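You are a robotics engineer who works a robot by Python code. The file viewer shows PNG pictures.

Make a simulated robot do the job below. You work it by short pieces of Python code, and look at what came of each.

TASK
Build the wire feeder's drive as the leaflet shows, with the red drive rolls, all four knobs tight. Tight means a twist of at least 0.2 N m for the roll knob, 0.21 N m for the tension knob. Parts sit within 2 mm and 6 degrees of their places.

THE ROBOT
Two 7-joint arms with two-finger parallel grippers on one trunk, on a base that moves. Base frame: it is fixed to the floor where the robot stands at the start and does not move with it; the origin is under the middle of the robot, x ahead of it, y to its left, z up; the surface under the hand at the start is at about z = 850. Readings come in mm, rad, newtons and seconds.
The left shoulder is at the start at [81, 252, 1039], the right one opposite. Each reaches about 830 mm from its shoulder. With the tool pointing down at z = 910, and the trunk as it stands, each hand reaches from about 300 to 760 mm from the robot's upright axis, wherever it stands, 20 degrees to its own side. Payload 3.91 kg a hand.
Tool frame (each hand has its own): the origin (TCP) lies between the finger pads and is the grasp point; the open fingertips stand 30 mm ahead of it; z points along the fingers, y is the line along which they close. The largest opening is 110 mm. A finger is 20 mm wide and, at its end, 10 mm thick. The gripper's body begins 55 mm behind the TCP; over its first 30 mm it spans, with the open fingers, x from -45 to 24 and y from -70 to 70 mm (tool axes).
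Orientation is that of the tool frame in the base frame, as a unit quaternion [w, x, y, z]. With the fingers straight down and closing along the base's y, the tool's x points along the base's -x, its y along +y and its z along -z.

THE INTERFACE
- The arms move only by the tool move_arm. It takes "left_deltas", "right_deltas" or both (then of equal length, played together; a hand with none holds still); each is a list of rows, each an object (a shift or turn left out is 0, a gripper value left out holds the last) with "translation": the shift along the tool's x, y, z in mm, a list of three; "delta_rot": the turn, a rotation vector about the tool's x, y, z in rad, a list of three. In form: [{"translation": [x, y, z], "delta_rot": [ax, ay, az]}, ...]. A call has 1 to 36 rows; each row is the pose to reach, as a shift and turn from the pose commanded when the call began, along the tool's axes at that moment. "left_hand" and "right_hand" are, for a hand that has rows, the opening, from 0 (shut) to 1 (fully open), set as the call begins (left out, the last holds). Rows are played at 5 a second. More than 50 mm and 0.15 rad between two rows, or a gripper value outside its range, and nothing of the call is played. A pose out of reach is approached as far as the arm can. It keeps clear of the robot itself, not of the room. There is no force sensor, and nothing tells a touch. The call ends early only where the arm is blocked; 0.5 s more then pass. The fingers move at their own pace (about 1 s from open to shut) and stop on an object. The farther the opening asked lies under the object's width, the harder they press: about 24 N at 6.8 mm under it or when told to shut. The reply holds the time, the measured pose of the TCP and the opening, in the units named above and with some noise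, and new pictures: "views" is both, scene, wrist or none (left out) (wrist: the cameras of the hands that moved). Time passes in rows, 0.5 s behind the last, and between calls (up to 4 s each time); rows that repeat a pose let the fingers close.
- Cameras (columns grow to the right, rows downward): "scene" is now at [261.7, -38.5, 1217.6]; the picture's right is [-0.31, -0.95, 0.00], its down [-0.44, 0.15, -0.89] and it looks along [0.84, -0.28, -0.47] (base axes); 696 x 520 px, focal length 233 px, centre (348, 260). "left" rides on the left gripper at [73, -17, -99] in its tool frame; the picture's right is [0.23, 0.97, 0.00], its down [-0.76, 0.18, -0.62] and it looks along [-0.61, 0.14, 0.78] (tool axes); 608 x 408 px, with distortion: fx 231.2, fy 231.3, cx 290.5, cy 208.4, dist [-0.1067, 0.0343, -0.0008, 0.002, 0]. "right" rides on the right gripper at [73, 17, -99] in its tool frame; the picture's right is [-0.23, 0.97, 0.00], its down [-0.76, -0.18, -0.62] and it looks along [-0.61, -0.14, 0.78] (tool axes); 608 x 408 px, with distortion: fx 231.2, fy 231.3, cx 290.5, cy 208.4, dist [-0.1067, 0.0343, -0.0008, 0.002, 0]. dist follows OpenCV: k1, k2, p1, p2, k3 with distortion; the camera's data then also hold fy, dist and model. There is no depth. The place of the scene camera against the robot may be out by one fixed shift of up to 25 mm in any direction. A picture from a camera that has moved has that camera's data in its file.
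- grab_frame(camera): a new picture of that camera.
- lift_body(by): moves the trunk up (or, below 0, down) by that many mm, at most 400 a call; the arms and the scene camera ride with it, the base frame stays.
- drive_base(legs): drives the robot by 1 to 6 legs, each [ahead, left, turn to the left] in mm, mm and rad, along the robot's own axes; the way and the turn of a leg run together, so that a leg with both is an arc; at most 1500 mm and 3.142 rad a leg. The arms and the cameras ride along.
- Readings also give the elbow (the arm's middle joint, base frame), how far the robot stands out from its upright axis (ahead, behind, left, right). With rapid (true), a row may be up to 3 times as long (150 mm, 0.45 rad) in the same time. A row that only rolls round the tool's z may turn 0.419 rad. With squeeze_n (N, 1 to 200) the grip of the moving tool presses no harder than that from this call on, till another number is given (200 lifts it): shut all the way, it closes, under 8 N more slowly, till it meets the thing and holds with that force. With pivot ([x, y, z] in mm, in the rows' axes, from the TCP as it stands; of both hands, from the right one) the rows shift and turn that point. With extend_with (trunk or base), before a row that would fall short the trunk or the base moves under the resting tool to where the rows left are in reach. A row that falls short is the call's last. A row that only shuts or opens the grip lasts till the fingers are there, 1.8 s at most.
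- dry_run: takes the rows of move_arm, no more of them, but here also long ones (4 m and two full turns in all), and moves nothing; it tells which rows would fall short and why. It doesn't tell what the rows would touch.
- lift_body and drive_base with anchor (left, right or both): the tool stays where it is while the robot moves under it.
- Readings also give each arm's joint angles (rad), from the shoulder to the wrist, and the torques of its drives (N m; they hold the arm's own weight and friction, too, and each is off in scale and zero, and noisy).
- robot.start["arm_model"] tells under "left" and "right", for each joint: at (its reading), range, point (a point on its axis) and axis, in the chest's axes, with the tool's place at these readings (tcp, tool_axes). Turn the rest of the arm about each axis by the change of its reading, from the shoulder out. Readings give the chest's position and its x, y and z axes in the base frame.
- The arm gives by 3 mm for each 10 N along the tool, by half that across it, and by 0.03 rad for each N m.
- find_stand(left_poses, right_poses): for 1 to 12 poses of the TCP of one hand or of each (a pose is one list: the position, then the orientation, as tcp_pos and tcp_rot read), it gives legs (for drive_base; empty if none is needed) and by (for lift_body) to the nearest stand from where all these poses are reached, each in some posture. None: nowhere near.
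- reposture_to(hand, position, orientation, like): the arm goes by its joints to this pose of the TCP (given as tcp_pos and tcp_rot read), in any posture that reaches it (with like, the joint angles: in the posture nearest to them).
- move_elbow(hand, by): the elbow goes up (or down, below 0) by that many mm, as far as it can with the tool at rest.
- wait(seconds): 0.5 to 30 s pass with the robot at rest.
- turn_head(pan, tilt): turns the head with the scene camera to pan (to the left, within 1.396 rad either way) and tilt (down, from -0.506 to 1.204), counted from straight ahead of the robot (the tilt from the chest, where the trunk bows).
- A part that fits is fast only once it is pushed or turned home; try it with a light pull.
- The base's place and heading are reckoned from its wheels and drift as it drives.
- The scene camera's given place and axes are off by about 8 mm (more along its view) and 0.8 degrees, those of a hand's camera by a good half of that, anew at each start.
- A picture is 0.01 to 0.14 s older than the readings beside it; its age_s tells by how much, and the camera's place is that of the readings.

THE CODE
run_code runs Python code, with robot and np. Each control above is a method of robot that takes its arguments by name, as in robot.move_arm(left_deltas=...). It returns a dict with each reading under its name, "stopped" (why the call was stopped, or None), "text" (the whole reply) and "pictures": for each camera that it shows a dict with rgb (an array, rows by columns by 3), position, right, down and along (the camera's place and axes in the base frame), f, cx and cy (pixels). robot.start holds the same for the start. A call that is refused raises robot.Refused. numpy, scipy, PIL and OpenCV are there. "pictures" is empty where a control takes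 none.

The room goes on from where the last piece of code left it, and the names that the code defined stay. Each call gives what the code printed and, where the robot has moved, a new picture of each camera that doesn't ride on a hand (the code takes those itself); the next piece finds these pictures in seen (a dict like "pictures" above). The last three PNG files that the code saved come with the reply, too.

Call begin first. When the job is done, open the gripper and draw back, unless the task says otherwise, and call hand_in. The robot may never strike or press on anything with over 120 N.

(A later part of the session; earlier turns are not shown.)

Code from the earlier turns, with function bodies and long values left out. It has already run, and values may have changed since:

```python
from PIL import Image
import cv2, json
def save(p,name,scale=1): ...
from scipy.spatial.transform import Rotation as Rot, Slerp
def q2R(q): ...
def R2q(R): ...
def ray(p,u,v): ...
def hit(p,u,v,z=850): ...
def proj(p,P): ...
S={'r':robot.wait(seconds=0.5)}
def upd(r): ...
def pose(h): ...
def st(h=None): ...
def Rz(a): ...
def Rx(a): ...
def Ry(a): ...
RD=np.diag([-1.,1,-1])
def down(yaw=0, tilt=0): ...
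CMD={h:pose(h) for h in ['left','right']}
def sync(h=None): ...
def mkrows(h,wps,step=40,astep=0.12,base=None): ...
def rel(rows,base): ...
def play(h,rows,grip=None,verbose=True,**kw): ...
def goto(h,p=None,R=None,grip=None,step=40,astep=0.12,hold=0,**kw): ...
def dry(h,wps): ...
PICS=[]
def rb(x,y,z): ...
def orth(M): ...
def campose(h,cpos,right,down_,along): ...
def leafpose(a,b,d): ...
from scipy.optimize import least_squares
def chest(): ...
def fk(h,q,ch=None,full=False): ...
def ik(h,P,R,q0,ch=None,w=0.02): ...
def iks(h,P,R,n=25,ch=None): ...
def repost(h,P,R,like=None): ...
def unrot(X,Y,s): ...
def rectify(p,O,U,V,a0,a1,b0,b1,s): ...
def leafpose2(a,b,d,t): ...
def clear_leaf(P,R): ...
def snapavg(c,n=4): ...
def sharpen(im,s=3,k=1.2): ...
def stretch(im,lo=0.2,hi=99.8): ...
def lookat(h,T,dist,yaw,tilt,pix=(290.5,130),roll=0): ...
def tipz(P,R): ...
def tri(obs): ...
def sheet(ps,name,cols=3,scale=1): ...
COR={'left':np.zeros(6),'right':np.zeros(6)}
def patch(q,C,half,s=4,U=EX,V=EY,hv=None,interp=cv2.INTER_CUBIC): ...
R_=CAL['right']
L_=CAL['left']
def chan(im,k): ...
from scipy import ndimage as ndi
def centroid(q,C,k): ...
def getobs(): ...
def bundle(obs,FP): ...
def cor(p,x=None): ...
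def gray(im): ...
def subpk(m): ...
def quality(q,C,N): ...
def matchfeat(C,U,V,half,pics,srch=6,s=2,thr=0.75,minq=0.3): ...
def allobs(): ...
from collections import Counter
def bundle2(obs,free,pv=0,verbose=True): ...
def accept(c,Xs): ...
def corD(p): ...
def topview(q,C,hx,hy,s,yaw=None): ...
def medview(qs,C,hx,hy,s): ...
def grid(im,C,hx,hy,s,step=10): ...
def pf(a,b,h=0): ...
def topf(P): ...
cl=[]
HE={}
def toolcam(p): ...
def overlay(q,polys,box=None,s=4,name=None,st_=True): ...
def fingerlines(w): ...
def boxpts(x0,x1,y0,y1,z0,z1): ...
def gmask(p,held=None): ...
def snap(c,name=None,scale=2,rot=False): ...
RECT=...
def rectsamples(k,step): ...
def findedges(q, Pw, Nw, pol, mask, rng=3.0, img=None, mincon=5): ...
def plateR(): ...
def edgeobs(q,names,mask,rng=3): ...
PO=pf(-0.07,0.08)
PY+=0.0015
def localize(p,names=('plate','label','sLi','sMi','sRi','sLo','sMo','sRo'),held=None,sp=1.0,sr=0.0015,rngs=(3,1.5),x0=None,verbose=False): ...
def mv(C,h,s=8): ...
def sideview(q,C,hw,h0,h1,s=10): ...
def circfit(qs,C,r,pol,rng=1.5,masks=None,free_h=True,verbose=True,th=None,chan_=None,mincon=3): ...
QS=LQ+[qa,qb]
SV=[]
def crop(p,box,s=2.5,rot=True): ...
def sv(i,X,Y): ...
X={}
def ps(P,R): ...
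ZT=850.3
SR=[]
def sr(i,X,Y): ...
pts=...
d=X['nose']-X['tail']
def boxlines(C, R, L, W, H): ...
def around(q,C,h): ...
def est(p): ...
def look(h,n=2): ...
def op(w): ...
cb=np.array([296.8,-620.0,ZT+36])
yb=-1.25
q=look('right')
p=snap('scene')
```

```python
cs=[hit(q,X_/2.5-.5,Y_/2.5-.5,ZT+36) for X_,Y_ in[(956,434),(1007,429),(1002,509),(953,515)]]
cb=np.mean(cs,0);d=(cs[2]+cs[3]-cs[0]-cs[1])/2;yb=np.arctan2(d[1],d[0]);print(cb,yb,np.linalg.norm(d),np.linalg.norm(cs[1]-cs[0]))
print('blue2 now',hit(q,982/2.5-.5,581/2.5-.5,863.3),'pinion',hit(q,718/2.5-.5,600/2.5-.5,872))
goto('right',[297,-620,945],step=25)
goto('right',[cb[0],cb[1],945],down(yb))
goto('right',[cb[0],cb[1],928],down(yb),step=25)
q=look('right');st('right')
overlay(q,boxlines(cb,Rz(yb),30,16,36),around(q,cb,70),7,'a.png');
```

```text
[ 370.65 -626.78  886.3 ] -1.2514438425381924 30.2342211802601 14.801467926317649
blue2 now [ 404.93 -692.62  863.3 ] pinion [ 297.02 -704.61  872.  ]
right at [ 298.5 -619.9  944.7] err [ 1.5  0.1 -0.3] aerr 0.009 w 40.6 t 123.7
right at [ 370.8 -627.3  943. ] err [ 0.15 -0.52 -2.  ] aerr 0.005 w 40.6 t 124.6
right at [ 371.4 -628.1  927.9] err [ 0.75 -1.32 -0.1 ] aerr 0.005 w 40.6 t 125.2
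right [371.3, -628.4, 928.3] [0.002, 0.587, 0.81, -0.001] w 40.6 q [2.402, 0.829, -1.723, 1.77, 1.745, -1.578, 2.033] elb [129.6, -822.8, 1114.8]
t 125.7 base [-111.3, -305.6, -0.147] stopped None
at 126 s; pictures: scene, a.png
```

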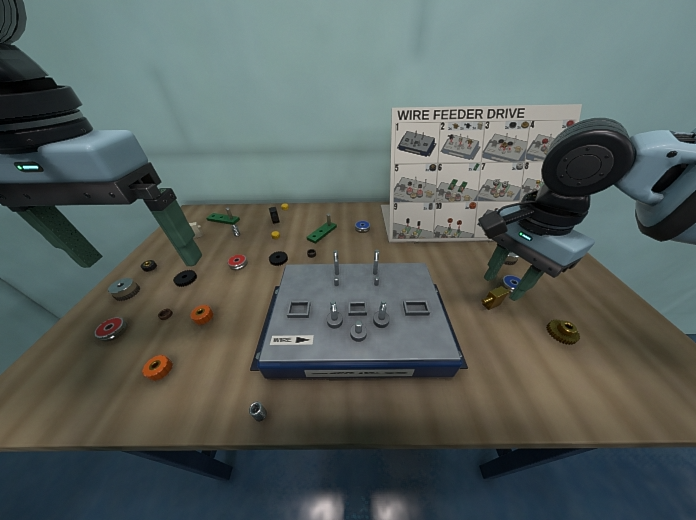

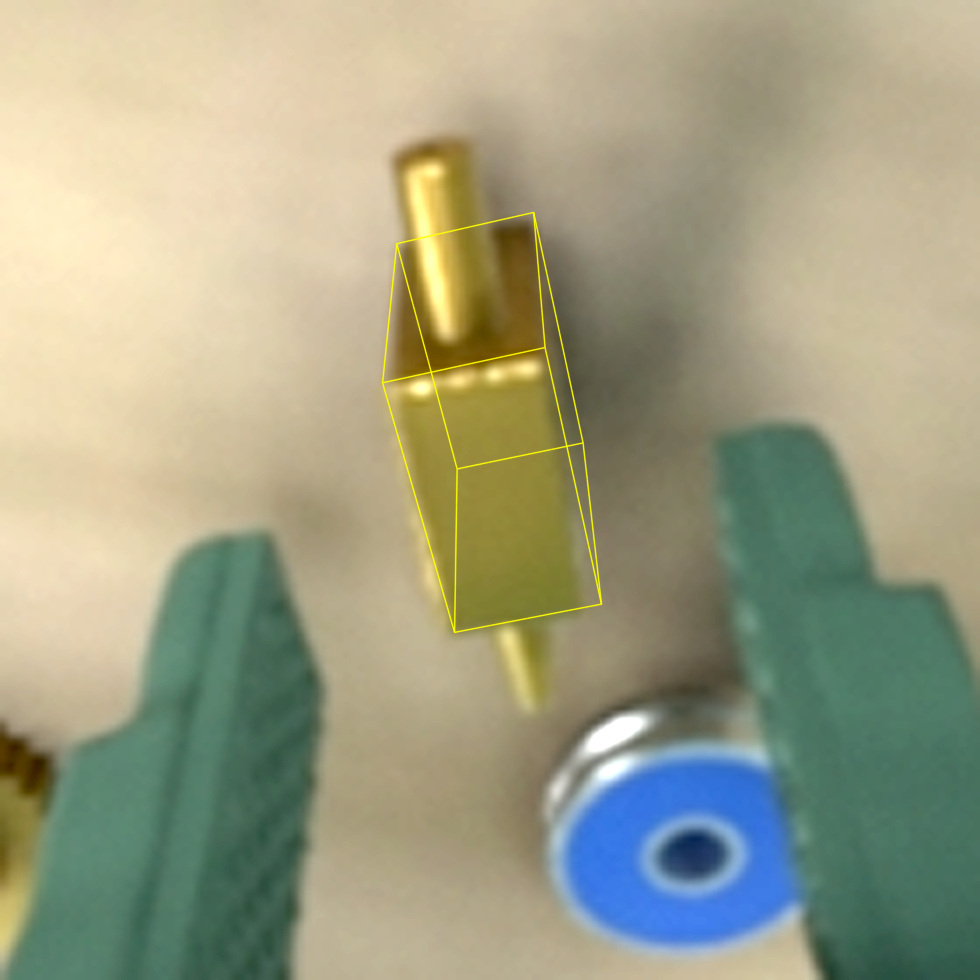

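```python
def cedges(q,Pw,Tw,rng=3,mask=None,wts=(1,1,1),mincon=4):
    im=np.asarray(q['rgb']).astype(np.float32)
    im=np.sqrt(im+8)*22
    uv=proj(q,Pw);t=proj(q,Pw+Tw*0.3)-uv;t/=np.linalg.norm(t,axis=1)[:,None];n=np.c_[-t[:,1],t[:,0]]
    ss=np.arange(-rng-1.5,rng+1.51,0.25);G=0
    xy=[(uv[:,None,:]+ss[None,:,None]*n[:,None,:]+k*t[:,None,:]) for k in(-0.7,0,0.7)]
    lo=np.maximum(np.floor(np.nanmin(uv,0)-15).astype(int),0);hi=np.floor(np.nanmax(uv,0)+15).astype(int)
    sub=im[lo[1]:hi[1],lo[0]:hi[0]]
    for c in range(3):
        if not wts[c]: continue
        co=ndi.spline_filter(sub[...,c],3)
        prof=sum(ndi.map_coordinates(co,[a[...,1]-lo[1],a[...,0]-lo[0]],order=3,mode='nearest',prefilter=False) for a in xy)/3
        G=G+wts[c]*(ndi.gaussian_filter1d(prof,1.5,axis=1,order=1)*4)**2
    G=np.sqrt(G/sum(wts));i=np.argmax(G[:,6:-6]*np.exp(-0.5*(ss[6:-6]/(1.5*rng))**2),1)+6;ar=np.arange(len(i))
    for _ in range(2):
        i=np.clip(i+(G[ar,i+1]>G[ar,i]).astype(int)-(G[ar,i-1]>G[ar,i]).astype(int),3,len(ss)-4)
    y0,y1,y2=G[ar,i-2],G[ar,i],G[ar,i+2];den=y0-2*y1+y2
    d=ss[i]+np.clip(np.where(den<-1e-6,(y0-y2)/(2*den-1e-12),0),-1,1)*0.5
    ok=(y1>mincon)&(np.abs(d)<rng)&(uv[:,0]>5)&(uv[:,0]<602)&(uv[:,1]>5)&(uv[:,1]<402)
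    if mask is not None:
        ii=np.clip(np.round(uv).astype(int),0,[607,407]);ok&=mask[ii[:,1],ii[:,0]]==0
    return uv+d[:,None]*n,n,y1,ok
def boxedges(L,W,H,cam,step=1.0,m=2,top_all=True):
    # edges of a box (origin top centre) that are outlines or top edges, seen from cam (object frame)
    fn={'t':([0,0,1],[0,0,0]),'b':([0,0,-1],[0,0,-H]),'x+':([1,0,0],[L/2,0,0]),'x-':([-1,0,0],[-L/2,0,0]),'y+':([0,1,0],[0,W/2,0]),'y-':([0,-1,0],[0,-W/2,0])}
    vis={k:(cam-np.array(p))@np.array(n)>0 for k,(n,p) in fn.items()};E=[]
    for z,f in[(0,'t'),(-H,'b')]:
        for s,g in[(1,'+'),(-1,'-')]:
            E+=[([s*L/2,-W/2,z],[s*L/2,W/2,z],f,'x'+g),([-L/2,s*W/2,z],[L/2,s*W/2,z],f,'y'+g)]
    for s,g in[(1,'+'),(-1,'-')]:
        for s2,g2 in[(1,'+'),(-1,'-')]: E.append(([s*L/2,s2*W/2,0],[s*L/2,s2*W/2,-H],'x'+g,'y'+g2))
    P=[];T=[]
    for a,b,f,g in E:
        if vis[f]!=vis[g] or (top_all and vis[f] and f=='t'):
            a=np.array(a,float);b=np.array(b,float);l=np.linalg.norm(b-a);t=(b-a)/l
            for s in np.arange(m,l-m+.01,step): P.append(a+t*s);T.append(t)
    return np.array(P),np.array(T)
def modelfit(q,C,R,edgefn,free=(0,1,5),rngs=(4,2,1.5),mask=None,wts=(1,1,1),grow=True,verbose=True):
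    # free: indices of [dx,dy,dz,rx,ry,rz] in the object's frame; a common outward bias of the edges is fitted too
    C=np.array(C,float)
    for rng in rngs:
        P,T=edgefn(R.T@(q['position']-C));m,n,y,ok=cedges(q,C+P@R.T,T@R.T,rng,mask,wts)
        P,m,n,y=P[ok],m[ok],n[ok],y[ok];w=np.minimum(1,y/np.median(y))
        out=np.sign(((m-m.mean(0))*n).sum(1))
        def PR(x):
            v=np.zeros(6);v[list(free)]=x[:len(free)];return C+R@v[:3],R@Rot.from_rotvec(v[3:]/20).as_matrix()
        def f(x):
            c,r=PR(x);return np.r_[(((proj(q,c+P@r.T)-m)*n).sum(1)+out*x[-1])*w,x[-1]*(1 if grow else 100)]
        s=least_squares(f,np.zeros(len(free)+1),loss='cauchy',f_scale=max(0.25,rng/6));C,R=PR(s.x)
    if verbose: print('fit',C,'yaw %.3f'%np.arctan2(R[1,0],R[0,0]),'mad %.2f'%np.median(np.abs(s.fun)),'n',len(s.fun),'bias %.2f'%s.x[-1])
    return C,R
GB=(30,16,36)
C,R=modelfit(q,cb,Rz(-1.31),lambda c:boxedges(*GB,c),mask=gmask(q),wts=(0.3,0.3,1))
overlay(q,boxlines(C,R,*GB),around(q,C-[0,0,10],50),8,'a.png');print(q['T'][0])
```

```text
fit [ 370.06 -626.81  886.3 ] yaw -1.303 mad 0.17 n 158 bias -1.04
[ 371.42 -628.04  928.06]
at 126 s; pictures: a.png
```

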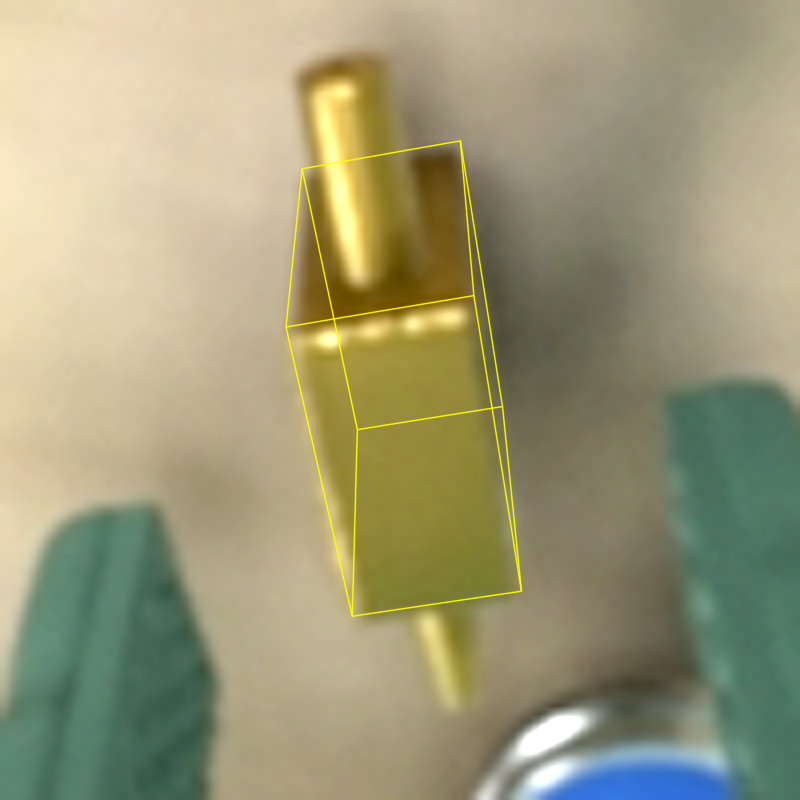

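```python
def grip(h,v,**kw):
    return play(h,[CMD[h]],grip=v,**kw)
yb=np.arctan2(R[1,0],R[0,0])
goto('right',[C[0]-0.3,C[1]+0.5,ZT+48],down(yb),step=15)
q=look('right');C,R=modelfit(q,C,R,lambda c:boxedges(*GB,c),mask=gmask(q),wts=(0.3,0.3,1))
Tp,Tr=q['T'];rel_=Tr.T@(C-Tp);print('in tool',rel_)
if np.abs(rel_[:2]).max()<2:
    grip('right',0)
    q1=look('right')
    goto('right',CMD['right'][0]+[0,0,60],step=20)
    q2=look('right')
    Ct=rel_.copy();Ct[1]=0;Rt=RD.copy()
    qt=toolcam(q2);Ct,Rt=modelfit(qt,Ct,Rt,lambda c:boxedges(*GB,c),free=(0,1,5),wts=(0.3,0.3,1))
    sheet([overlay(toolcam(k),boxlines(Ct,Rt,*GB),around(qt,Ct+[0,0,10],50),7) for k in(q1,q2)],'a.png',2)
```

```text
right at [ 370.1 -625.9  897.4] err [ 0.34  0.41 -0.9 ] aerr 0.004 w 40.6 t 126.6
fit [ 370.05 -625.81  886.3 ] yaw -1.295 mad 0.12 n 168 bias -0.64
in tool [ 0.25 -0.43 11.5 ]
right at [ 370.1 -625.9  897.8] err [ 0.34  0.41 -0.5 ] aerr 0.005 w 15.5 t 127.9
right at [ 371.  -625.1  959.3] err [1.24 1.21 1.  ] aerr 0.003 w 15.5 t 129.5
fit [ 0.14 -0.64 11.5 ] yaw -3.044 mad 0.39 n 144 bias -0.44
at 130 s; pictures: scene, a.png
```

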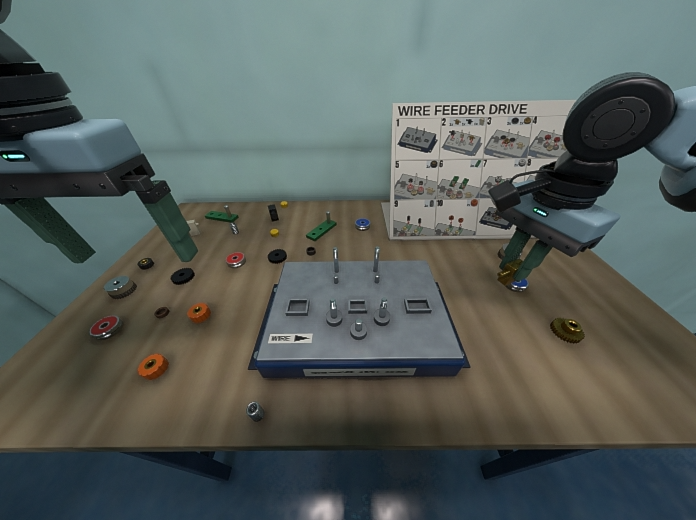

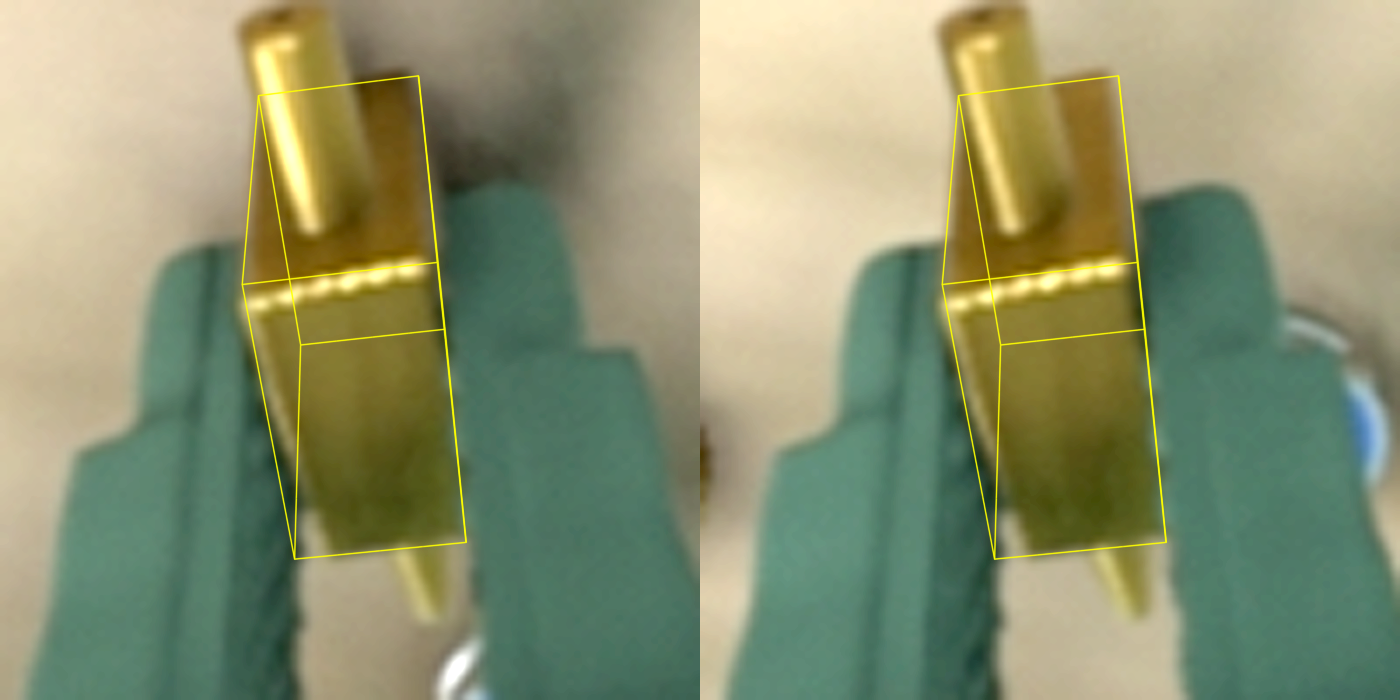

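```python
def servo(h,pt,target,R,held=None,names=None,tol=0.25,n=4,verbose=True,ztol=0.8,fixrot=True):
    # bring the tool point pt to target (plate-localised), the tool to orientation R
    kw={} if names is None else {'names':names}
    for i in range(n+1):
        p=snapavg(h,2);q=localize(p,held=held,**kw);Tp,Tr=q['T'];e=target-(Tp+Tr@pt);er=Rot.from_matrix(R@Tr.T).as_rotvec()
        if verbose: print(' servo e(plate)',Rz(PY).T@e,'rot',np.degrees(er),'n',q['n'],'mad %.2f'%q['mad'],'dx',q['x'][:3])
        if (np.linalg.norm(e[:2])<tol and abs(e[2])<ztol) or i==n: break
        if np.linalg.norm(e)>8: print('large error, stop');break
        P0,R0=CMD[h];R1=Rot.from_rotvec(er).as_matrix()@R0 if (fixrot and i==0) else R0
        goto(h,P0+R0@pt+e-R1@pt,R1,verbose=False)
    return q,e
def rectline(k,h=None):
    a0,a1,b0,b1,hh,_=RECT[k];hh=hh if h is None else h
    return np.array([pf(a,b,hh) for a,b in[(a0,b0),(a1,b0),(a1,b1),(a0,b1),(a0,b0)]])
def tl(q,lines): 
    Tp,Tr=q['T'];return [Tp+np.array(l)@Tr.T for l in lines]
CY=(0,255,255)
Ct=np.array([0.25,0,11.5]);pt=Ct+[0,0,36]
Rg=down(PY+np.pi/2)
goto('right',[370,-626,1030],step=40)
tgt=pf(0,-91.95,14)
goto('right',tgt+[0,0,47.5+45],Rg)
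goto('right',tgt-Rg@pt,Rg,step=20)
held=boxpts(-35,35,-9,9,10,49)
q,e=servo('right',pt,tgt,Rg,held);st('right')
overlay(q,[(rectline(k),CY) for k in RECT]+tl(q,boxlines(Ct,RD,*GB)),(150,20,450,280),5,'a.png');
```

```text
right at [ 370.9 -625.8 1030.9] err [0.9 0.2 0.9] aerr 0.006 w 15.5 t 130.8
right at [ 343.9 -459.2 1011.9] err [ 1.   -0.23  1.1 ] aerr 0.003 w 15.5 t 135.8
right at [ 343.1 -459.8  966.8] err [ 0.16 -1.08  1.  ] aerr 0.003 w 15.5 t 136.9
 servo e(plate) [-0.34 -0.6  -0.35] rot [0.07 0.02 0.14] n 70 mad 0.10 dx [-0.73  1.36  1.49]
 servo e(plate) [-0.37 -0.66  0.24] rot [0.06 0.03 0.12] n 71 mad 0.09 dx [-0.66  1.3   1.58]
 servo e(plate) [ 0.56 -0.21 -0.26] rot [0.1  0.04 0.18] n 80 mad 0.12 dx [-1.01  0.82  2.42]
 servo e(plate) [-0.16  0.38  0.86] rot [0.11 0.07 0.08] n 72 mad 0.12 dx [-1.72  1.47  1.32]
 servo e(plate) [-0.4  -0.29  0.18] rot [ 0.05 -0.04  0.19] n 64 mad 0.06 dx [-0.86  1.99  0.52]
right [342.4, -459.4, 966.0] [-0.001, -0.655, 0.756, -0.001] w 15.5 q [2.335, 0.476, -1.45, 1.819, 1.778, -1.726, -0.208] elb [211.1, -733.4, 1101.0]
t 141.4 base [-111.3, -305.5, -0.147] stopped None
at 141 s; pictures: scene, a.png
```

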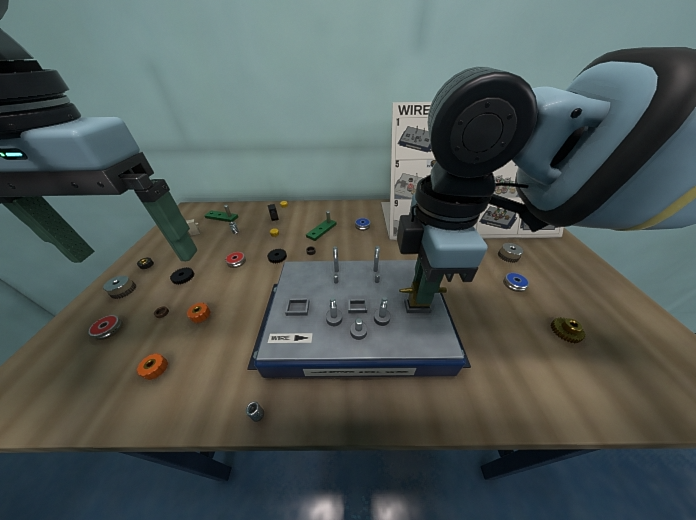

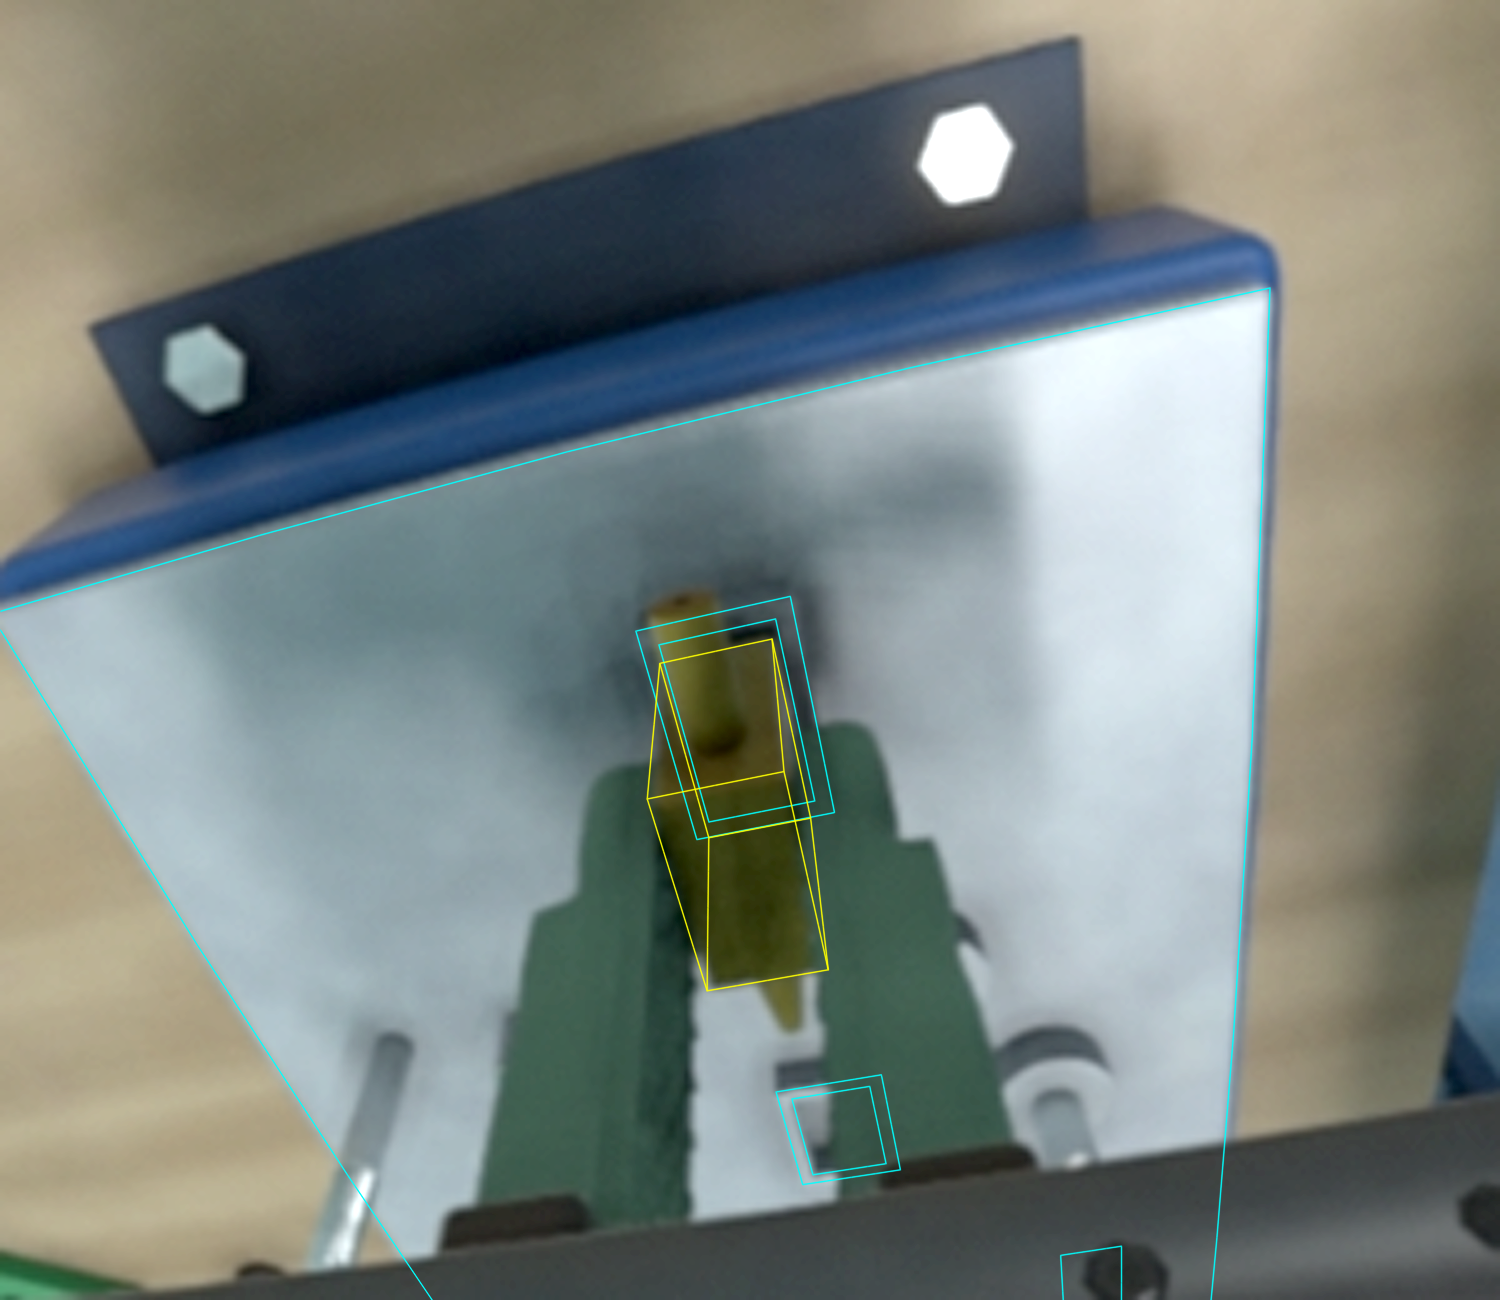

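```python
def where(h,pt,held=None,names=None,n=2,verbose=True):
    kw={} if names is None else {'names':names}
    p=snapavg(h,n);q=localize(p,held=held,**kw);Tp,Tr=q['T']
    a=topf(Tp+Tr@pt);b=topf(est(p)['T'][0]+est(p)['T'][1]@pt);c=topf(CMD[h][0]+CMD[h][1]@pt)
    if verbose: print(' vis',a,'read',b,'cmd',c,'w',p['w'],'tq',S['r'][h+'_joint torques'])
    q['a']=a;q['b']=b;q['c']=c
    return q
def dz(h,d,step=4,**kw): return goto(h,CMD[h][0]+[0,0,d],step=step,verbose=False,**kw)
q=where('right',pt,held)
dz('right',-4);q=where('right',pt,held)
dz('right',-4);q=where('right',pt,held)
overlay(q,[(rectline(k),CY) for k in RECT]+tl(q,boxlines(Ct,RD,*GB)),(230,110,360,240),7,'a.png');
```

```text
vis [  0.35 -91.62  13.72] read [ -0.77 -93.04  13.58] cmd [ -0.31 -93.04  14.49] w 15.5 tq [14.76, 0.58, 12.25, -1.62, 0.12, -0.03, -0.11]
 vis [  0.41 -90.75   9.98] read [ -0.17 -92.19   9.52] cmd [ -0.31 -93.04  10.49] w 15.5 tq [14.73, 1.03, 11.75, -1.16, 0.04, 0.07, -0.15]
 vis [ -1.57 -91.17   7.46] read [ -1.2  -92.36   6.16] cmd [ -0.31 -93.04   6.49] w 15.5 tq [15.39, 0.92, 12.52, -1.34, 0.36, -0.09, -0.15]
at 144 s; pictures: scene, a.png
```

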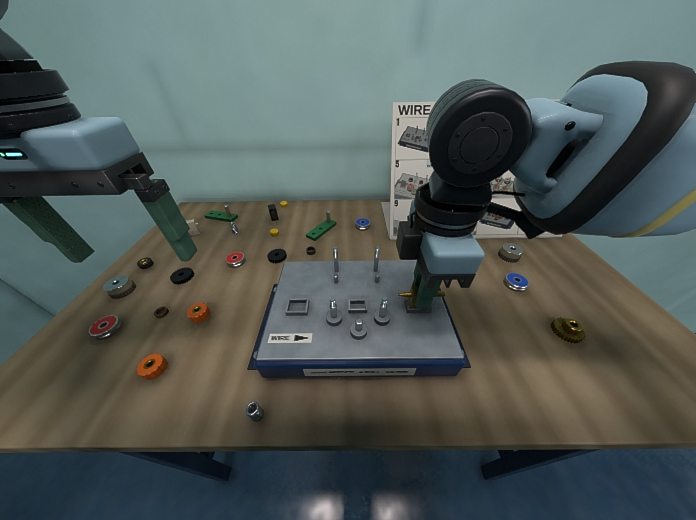

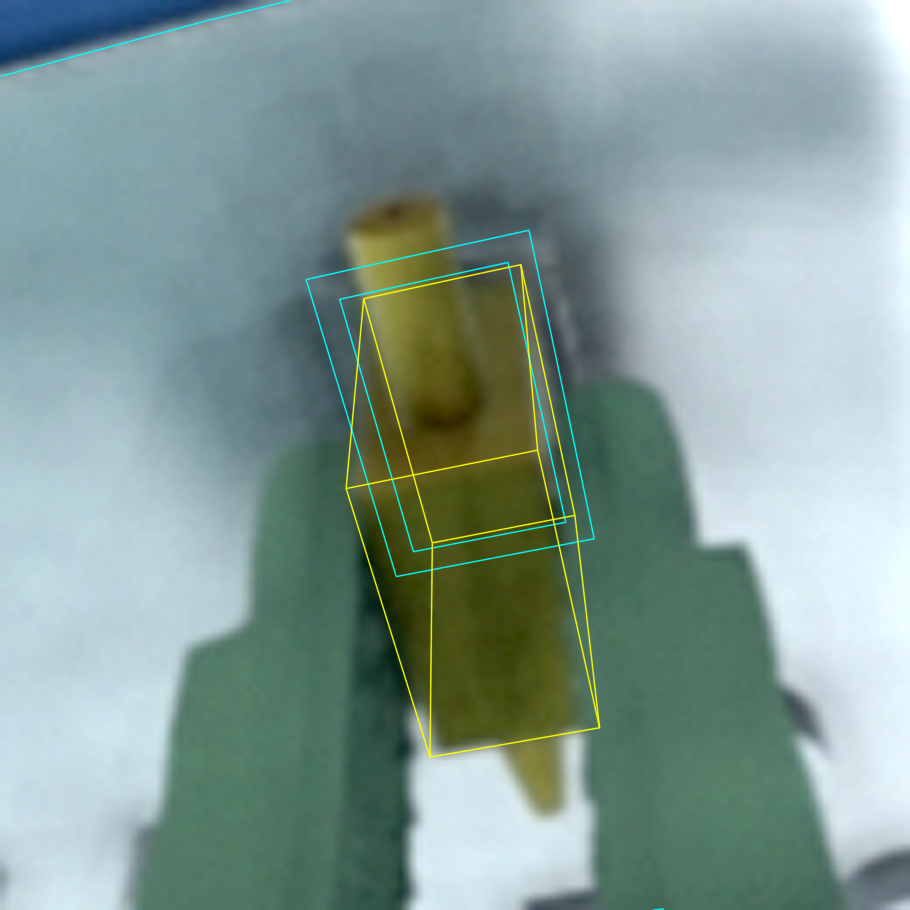

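```python
qc=q
dz('right',7);q=where('right',pt,held)
sheet([overlay(toolcam(k),boxlines(Ct,RD,*GB),(250,130,335,235),7) for k in(q2,qc,q)],'a.png',3)
```

```text
vis [  0.03 -91.34  13.04] read [ -0.34 -92.78  13.19] cmd [ -0.31 -93.04  13.49] w 15.5 tq [14.8, 0.2, 11.98, -1.34, 0.1, -0.05, -0.17]
at 145 s; pictures: scene, a.png
```

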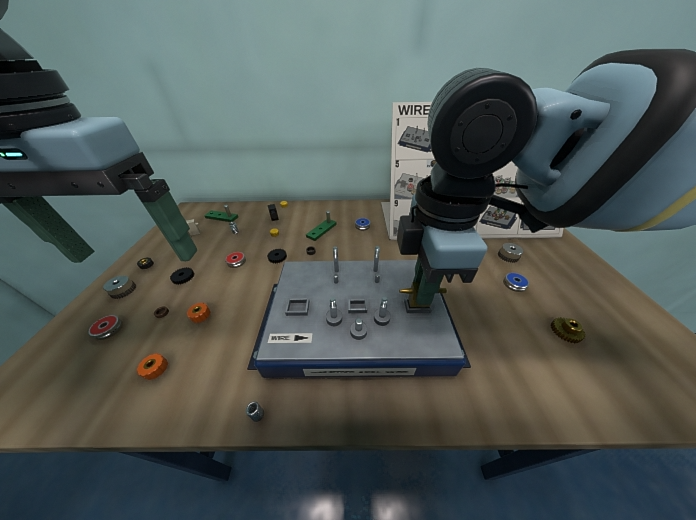

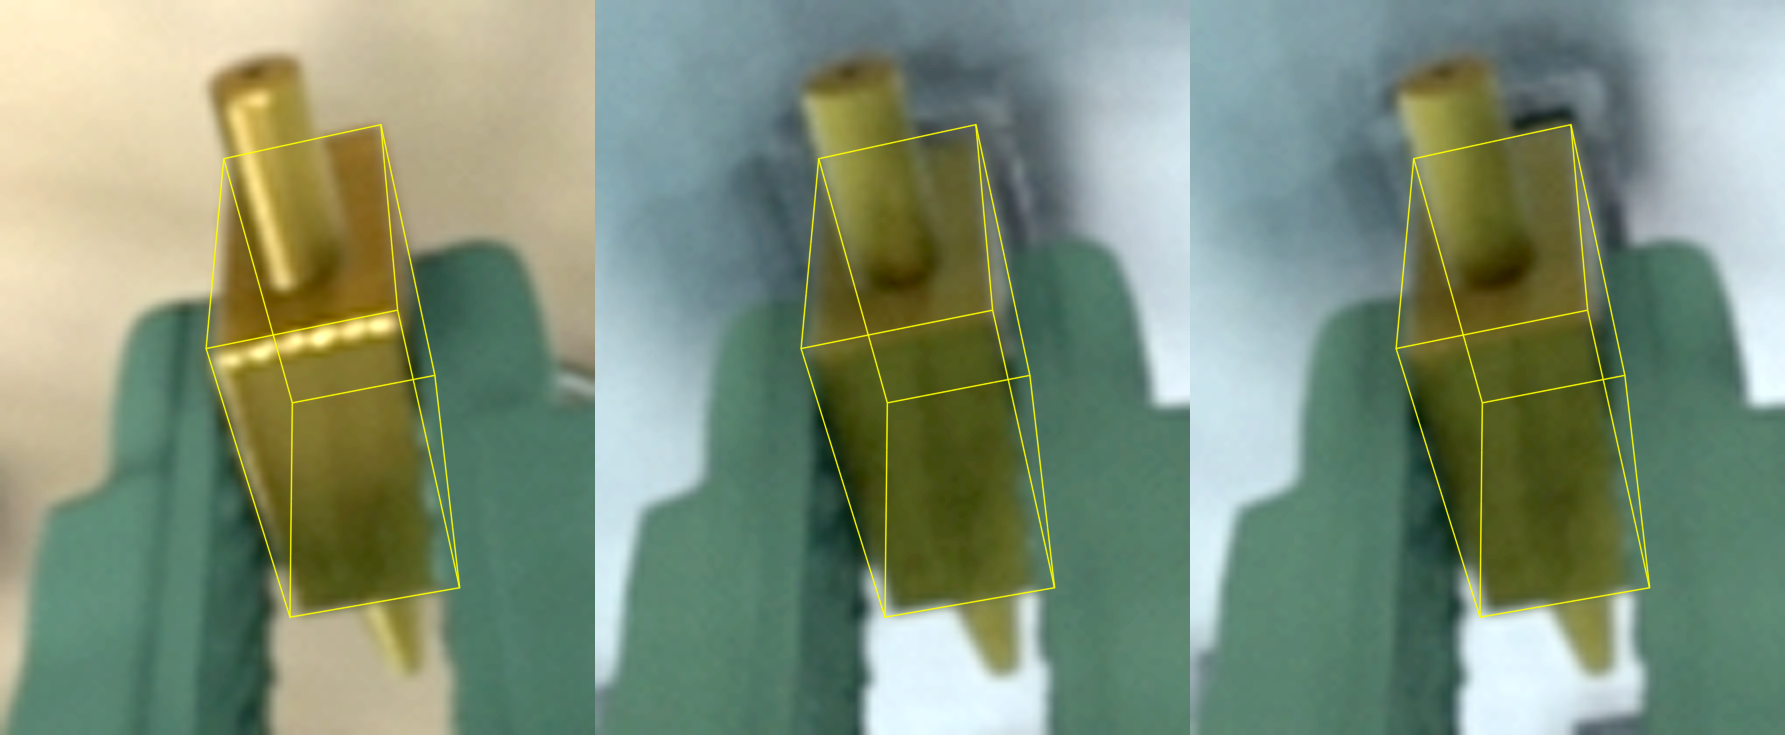

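```python
def showres(q,name='a.png',s=2.5):
    c=overlay(q,[(rectline(k),CY) for k in RECT],(0,0,608,300),s);sm,r,Pl=q['res']
    uv=(proj(q,PO+Pl@plateR().T)+0.5)*s
    for (u,v),e in zip(uv,r): cv2.circle(c,(int(u),int(v)),3,(0,255,0) if abs(e)<0.3 else (255,160,0) if abs(e)<0.7 else (255,0,0),-1)
    Image.fromarray(c).save(name);return c
print(qc['x'][:3],np.degrees(qc['x'][3:]),q['x'][:3],np.degrees(q['x'][3:]))
showres(qc);
# flange geometry from the calibration views
for nm,b in[('L',152),('R',-152)]:
    Image.fromarray(np.hstack([np.asarray(grid(stretch(medview(QS,pf(15,b,h),110,25,4)),None,110,25,4)) for h in(-53,-51,-49,-47,-45)])).save('fl'+nm+'.png')
```

```text
[-1.19  1.76 -0.34] [ 0.01  0.   -0.1 ] [-0.58  1.48  1.13] [ 0.05 -0.05 -0.08]
at 145 s; pictures: a.png, flL.png, flR.png
```

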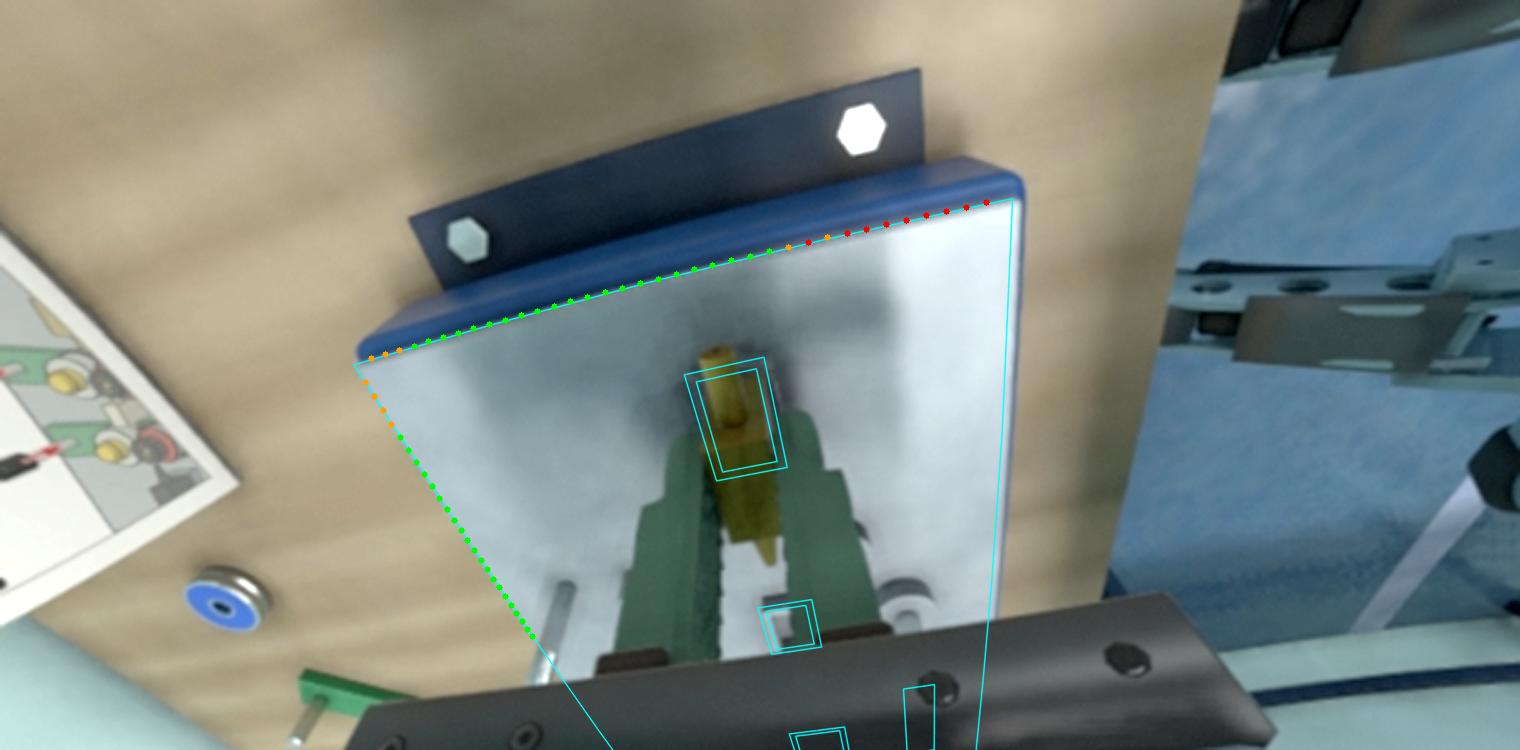

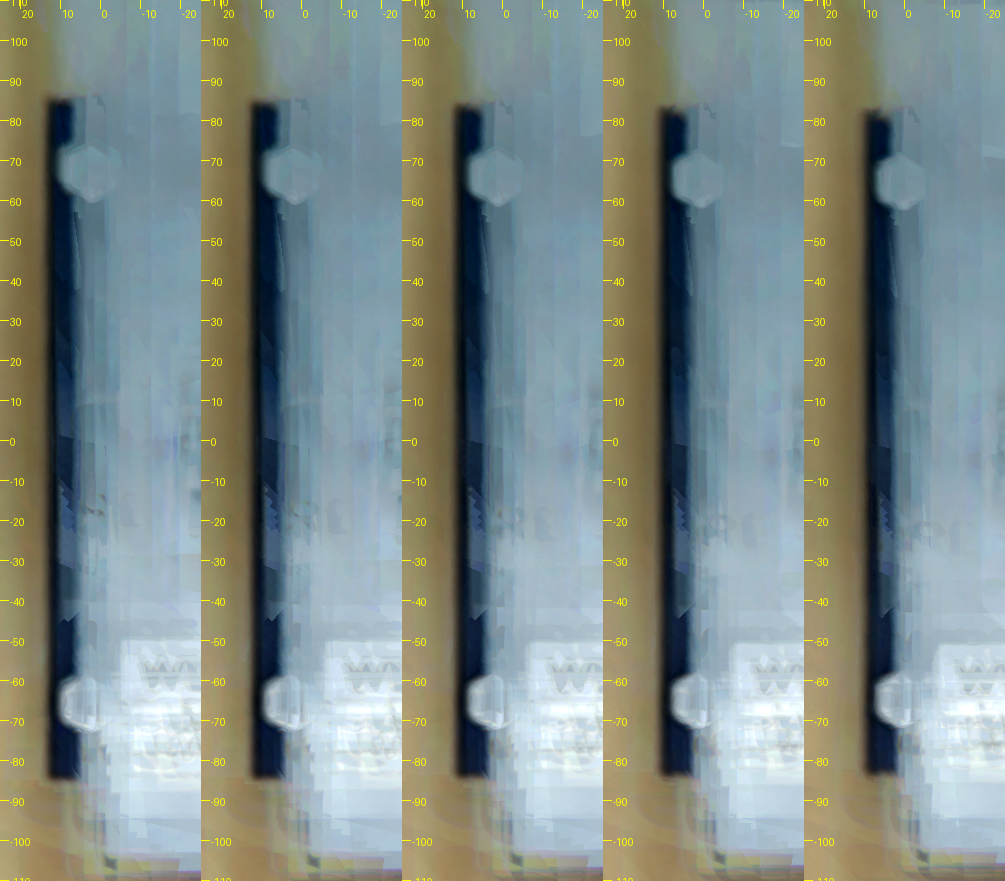

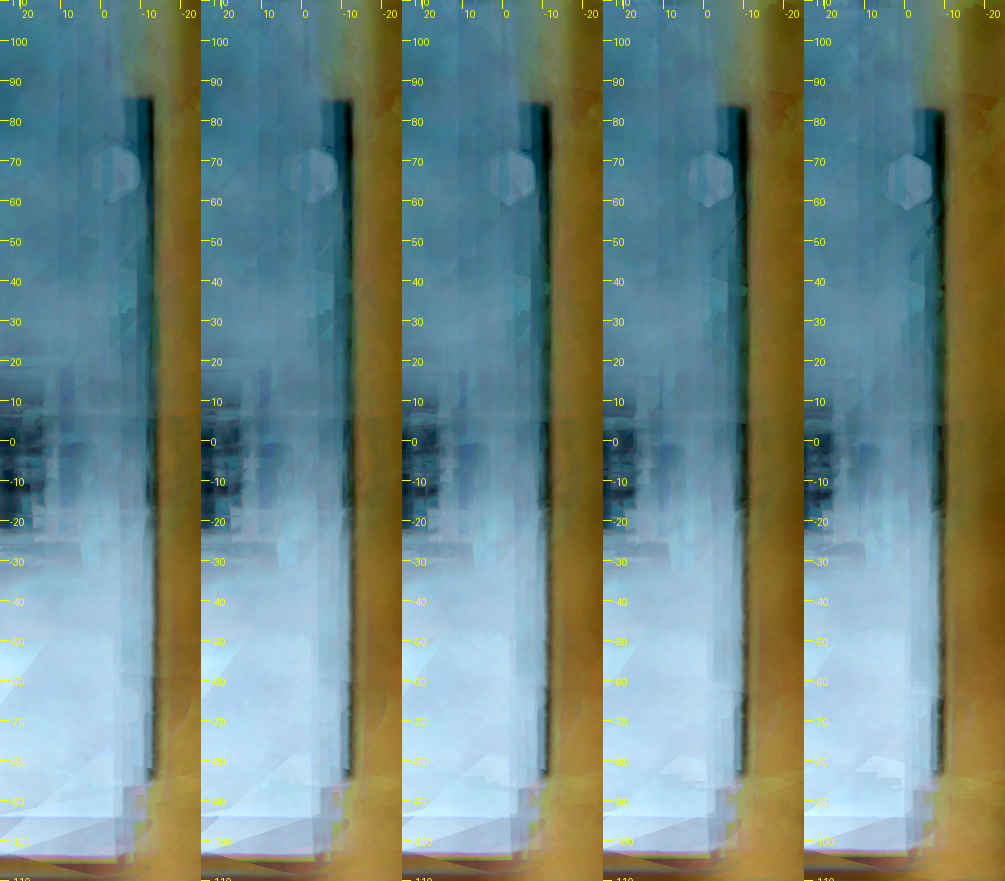

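```python
FL={'a0':-70.0,'a1':100.0,'b':164.0,'ht':-51.0,'hb':-54.0}
def occluded(cp,Pl,boxes):
    occ=np.zeros(len(Pl),bool);d=cp-Pl
    for lo,hi in boxes:
        with np.errstate(all='ignore'):
            t0=(np.array(lo)-Pl)/d;t1=(np.array(hi)-Pl)/d
        tn=np.minimum(t0,t1).max(1);tf=np.maximum(t0,t1).min(1);occ|=(tn<tf)&(tf>0.005)&(tn<1)
    return occ
BODY=([-85,-140,-55],[115,140,1.0])
OCC=[]   # boxes of parts already on the plate
def flsamples(cp,step=4):
    out=[]
    for sg in(1,-1):
        for a in np.arange(FL['a0']+3,FL['a1']-2,step): out.append(([a,sg*FL['b'],FL['hb'] if sg*cp[1]>FL['b'] else FL['ht']],[0,sg,0],-1,'fl',2 if sg<0 else 3))
        for b in np.arange(146,FL['b']-2,2):
            out.append(([FL['a0'],sg*b,FL['hb'] if cp[0]<FL['a0'] else FL['ht']],[-1,0,0],-1,'fl',0));out.append(([FL['a1'],sg*b,FL['hb'] if cp[0]>FL['a1'] else FL['ht']],[1,0,0],-1,'fl',1))
    occ=occluded(cp,np.array([o[0] for o in out],float),[BODY]);return [o for o,k in zip(out,occ) if not k]
def edgeobs(q,names,mask,rng=3):
    cp=topf(q['position']);res=[]
    groups=[(sum([rectsamples(k,5 if k=='plate' else 2) for k in names if k!='fl'],[]),[0.15,0.45,0.4])]
    if 'fl' in names: groups.append((flsamples(cp),[0.7,0.3,0]))
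    for sm,wt in groups:
        if sm and OCC:
            oc=occluded(cp,np.array([s[0] for s in sm],float),OCC);sm=[s for s,k in zip(sm,oc) if not k]
        if not sm: continue
        Pl=np.array([s[0] for s in sm],float);Nl=np.array([s[1] for s in sm],float)
        m,n,y,ok=findedges(q,PO+Pl@plateR().T,Nl@plateR().T,[s[2] for s in sm],mask,rng,np.asarray(q['rgb']).astype(np.float32)@np.array(wt,np.float32))
        res.append(([s for s,o in zip(sm,ok) if o],Pl[ok],m[ok],n[ok],y[ok]))
    if not res: return [],np.zeros((0,3)),np.zeros((0,2)),np.zeros((0,2)),np.zeros(0)
    return (sum([r[0] for r in res],[]),)+tuple(np.concatenate([r[i] for r in res]) for i in range(1,5))
res={}
for qq in QS+[localize(SV[0],rngs=(5,3,1.5))]:
    sm,Pl,m,n,y=edgeobs(qq,['fl'],gmask(qq),3);cp=topf(qq['position'])
    for j in range(4):
        v=[(topf(hit(qq,*mm,PO[2]+s[0][2]))[j//2]-s[0][j//2]) for s,mm in zip(sm,m) if s[4]==j]
        if len(v)>=3: res.setdefault(j,[]).append((round(float((cp[j//2]-[FL['a0'],FL['a1'],-FL['b'],FL['b']][j])/(cp[2]+51)),2),round(float(np.median(v)),2)))
for j in res: print(j,sorted(res[j]))
```

```text
3 [(-0.45, 0.46), (-0.43, 0.65), (-0.4, 0.34), (-0.36, 0.63), (-0.35, 0.42), (-0.31, 0.37), (-0.27, 0.72), (-0.17, 0.82), (-0.05, 0.88), (0.44, 1.45)]
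2 [(0.21, -0.26), (0.29, -0.69), (0.38, -0.34), (0.43, -0.2)]
1 [(-0.47, -0.09), (-0.46, -0.26), (-0.35, -0.48), (-0.3, -0.23), (-0.29, 0.27), (-0.25, -0.01)]
0 [(-0.15, -0.11), (0.25, 0.55)]
at 145 s; pictures: none, as the robot has not moved
```

```python
FL.update(b=164.95,ht=-52.0)
ALLN=('plate','fl','label','sLi','sMi','sRi','sLo','sMo','sRo')
NAMES=list(ALLN)
def localize(p,names=None,held=None,sp=1.0,sr=0.0012,rngs=(6,3,1.5),x0=None,verbose=False):
    names=NAMES if names is None else names
    mask=gmask(p,held);x=np.zeros(6) if x0 is None else x0.copy();base=COR[p['cam']]
    def Q(x): 
        c=base.copy();c[:6]+=x;return cor(p,c)
    for it,rng in enumerate(rngs):
        q=Q(x);nm=[k for k in names if rng<=2 or k[0]!='s']
        sm,Pl,m,n,y=edgeobs(q,nm,mask,rng)
        w=np.array([{'p':1/0.3,'l':1/0.2,'s':1/0.3,'f':1/0.3}[s[3][0]] for s in sm])
        # samples along one edge share their bias: weigh each edge like a few samples only
        cnt=Counter((s[3],s[4],s[0][1]>0 if s[3]=='fl' else 0) for s in sm)
        g=np.array([min(1,(6 if s[3]=='label' else 3)/cnt[(s[3],s[4],s[0][1]>0 if s[3]=='fl' else 0)]) for s in sm])
        Pw=PO+Pl@plateR().T;fs=max(1.0,rng*0.7)
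        def f(x): return np.r_[((proj(Q(x),Pw)-m)*n).sum(1)*w,x[:3]/sp,x[3:]/sr]
        def loss(z):
            rho=np.empty((3,len(z)));gg=np.r_[g,np.ones(6)];rho[0]=np.log1p(z)*gg;rho[1]=gg/(1+z);rho[2]=0
            rho[0,-6:]=z[-6:];rho[1,-6:]=1;return rho
        s=least_squares(f,x,loss=loss,f_scale=fs,x_scale=[1,1,1,.002,.002,.002]);x=s.x
    r=f(x)[:-6]/w;q=Q(x);q['x']=x;q['n']=int((np.abs(r)<0.5).sum());q['mad']=float(np.median(np.abs(r)))
    Rq=np.array([q['right'],q['down'],q['along']]).T;Rt=Rq@HE[p['cam']][1].T;q['T']=(q['position']-Rt@HE[p['cam']][0],Rt)
    q['res']=(sm,r,Pl);q['d']=Rz(PY).T@(q['T'][0]-est(p)['T'][0]) if 'tcp' in p else None;q['dr']=np.degrees(Rz(PY).T@p['Rw']@x[3:])
    if verbose: print('loc',p['id'],'n',q['n'],'/',len(r),'mad %.2f'%q['mad'],'vis-read',q['d'],'drot',q['dr'])
    return q
for p in PICS[-9:]: k=localize(p,held=held,verbose=True);print('     ',topf(k['T'][0]+k['T'][1]@pt))
for p in [R_[1],R_[3],R_[4],R_[8],L_[0],L_[3],L_[7],cl[0],SV[0]]: localize(p,verbose=True)
showres(localize(PICS[-2],held=held));
```

```text
loc 45 n 112 / 127 mad 0.14 vis-read [ 0.63  0.9  -0.54] drot [ 0.   -0.01  0.02]
      [  0.39 -92.02  14.33]
loc 46 n 113 / 127 mad 0.13 vis-read [ 0.59  1.12 -0.39] drot [ 0.   -0.01  0.03]
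      [  0.43 -91.99  13.77]
loc 47 n 112 / 126 mad 0.10 vis-read [ 0.31  0.08 -1.06] drot [-0.02 -0.01 -0.04]
      [ -0.6  -93.03  14.25]
loc 48 n 113 / 126 mad 0.09 vis-read [1.04 0.77 0.13] drot [ 0.   -0.03 -0.02]
      [  0.16 -93.04  13.12]
loc 49 n 112 / 127 mad 0.10 vis-read [1.08 0.91 0.09] drot [ 0.02 -0.01 -0.03]
      [  0.38 -92.09  13.67]
loc 50 n 114 / 127 mad 0.09 vis-read [1.11 0.94 0.04] drot [ 0.02 -0.01 -0.02]
      [  0.35 -92.08  13.62]
loc 51 n 111 / 127 mad 0.10 vis-read [0.58 0.13 0.32] drot [-0.    0.01 -0.02]
      [  0.41 -92.06   9.84]
loc 52 n 113 / 123 mad 0.10 vis-read [ 1.01  0.3  -0.5 ] drot [-0.01 -0.03 -0.04]
      [ -0.16 -92.08   5.66]
loc 53 n 111 / 126 mad 0.14 vis-read [ 0.31  0.61 -0.26] drot [ 0.   -0.   -0.06]
      [ -0.02 -92.16  12.93]
loc 10 n 473 / 483 mad 0.11 vis-read [-0.66  0.65 -0.83] drot [ 0.02 -0.02  0.03]
loc 12 n 435 / 471 mad 0.10 vis-read [ 0.24  0.31 -0.59] drot [-0.04 -0.01 -0.04]
loc 13 n 396 / 400 mad 0.14 vis-read [-0.33  0.42  0.35] drot [-0.   -0.01  0.  ]
loc 17 n 409 / 415 mad 0.16 vis-read [-0.26  0.28 -0.19] drot [0.02 0.02 0.02]
loc 20 n 476 / 502 mad 0.11 vis-read [-0.4  -0.66 -0.86] drot [-0.05 -0.    0.  ]
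loc 23 n 464 / 471 mad 0.09 vis-read [-0.04 -0.06  0.02] drot [-0.01 -0.01 -0.  ]
loc 27 n 335 / 347 mad 0.20 vis-read [0.15 0.46 0.07] drot [-0.01  0.   -0.03]
loc 29 n 247 / 288 mad 0.15 vis-read [-0.74 -0.32 -0.43] drot [-0.05 -0.01  0.06]
loc 31 n 168 / 188 mad 0.19 vis-read [-0.41  0.69  0.3 ] drot [-0.02 -0.06 -0.08]
at 145 s; pictures: a.png
```

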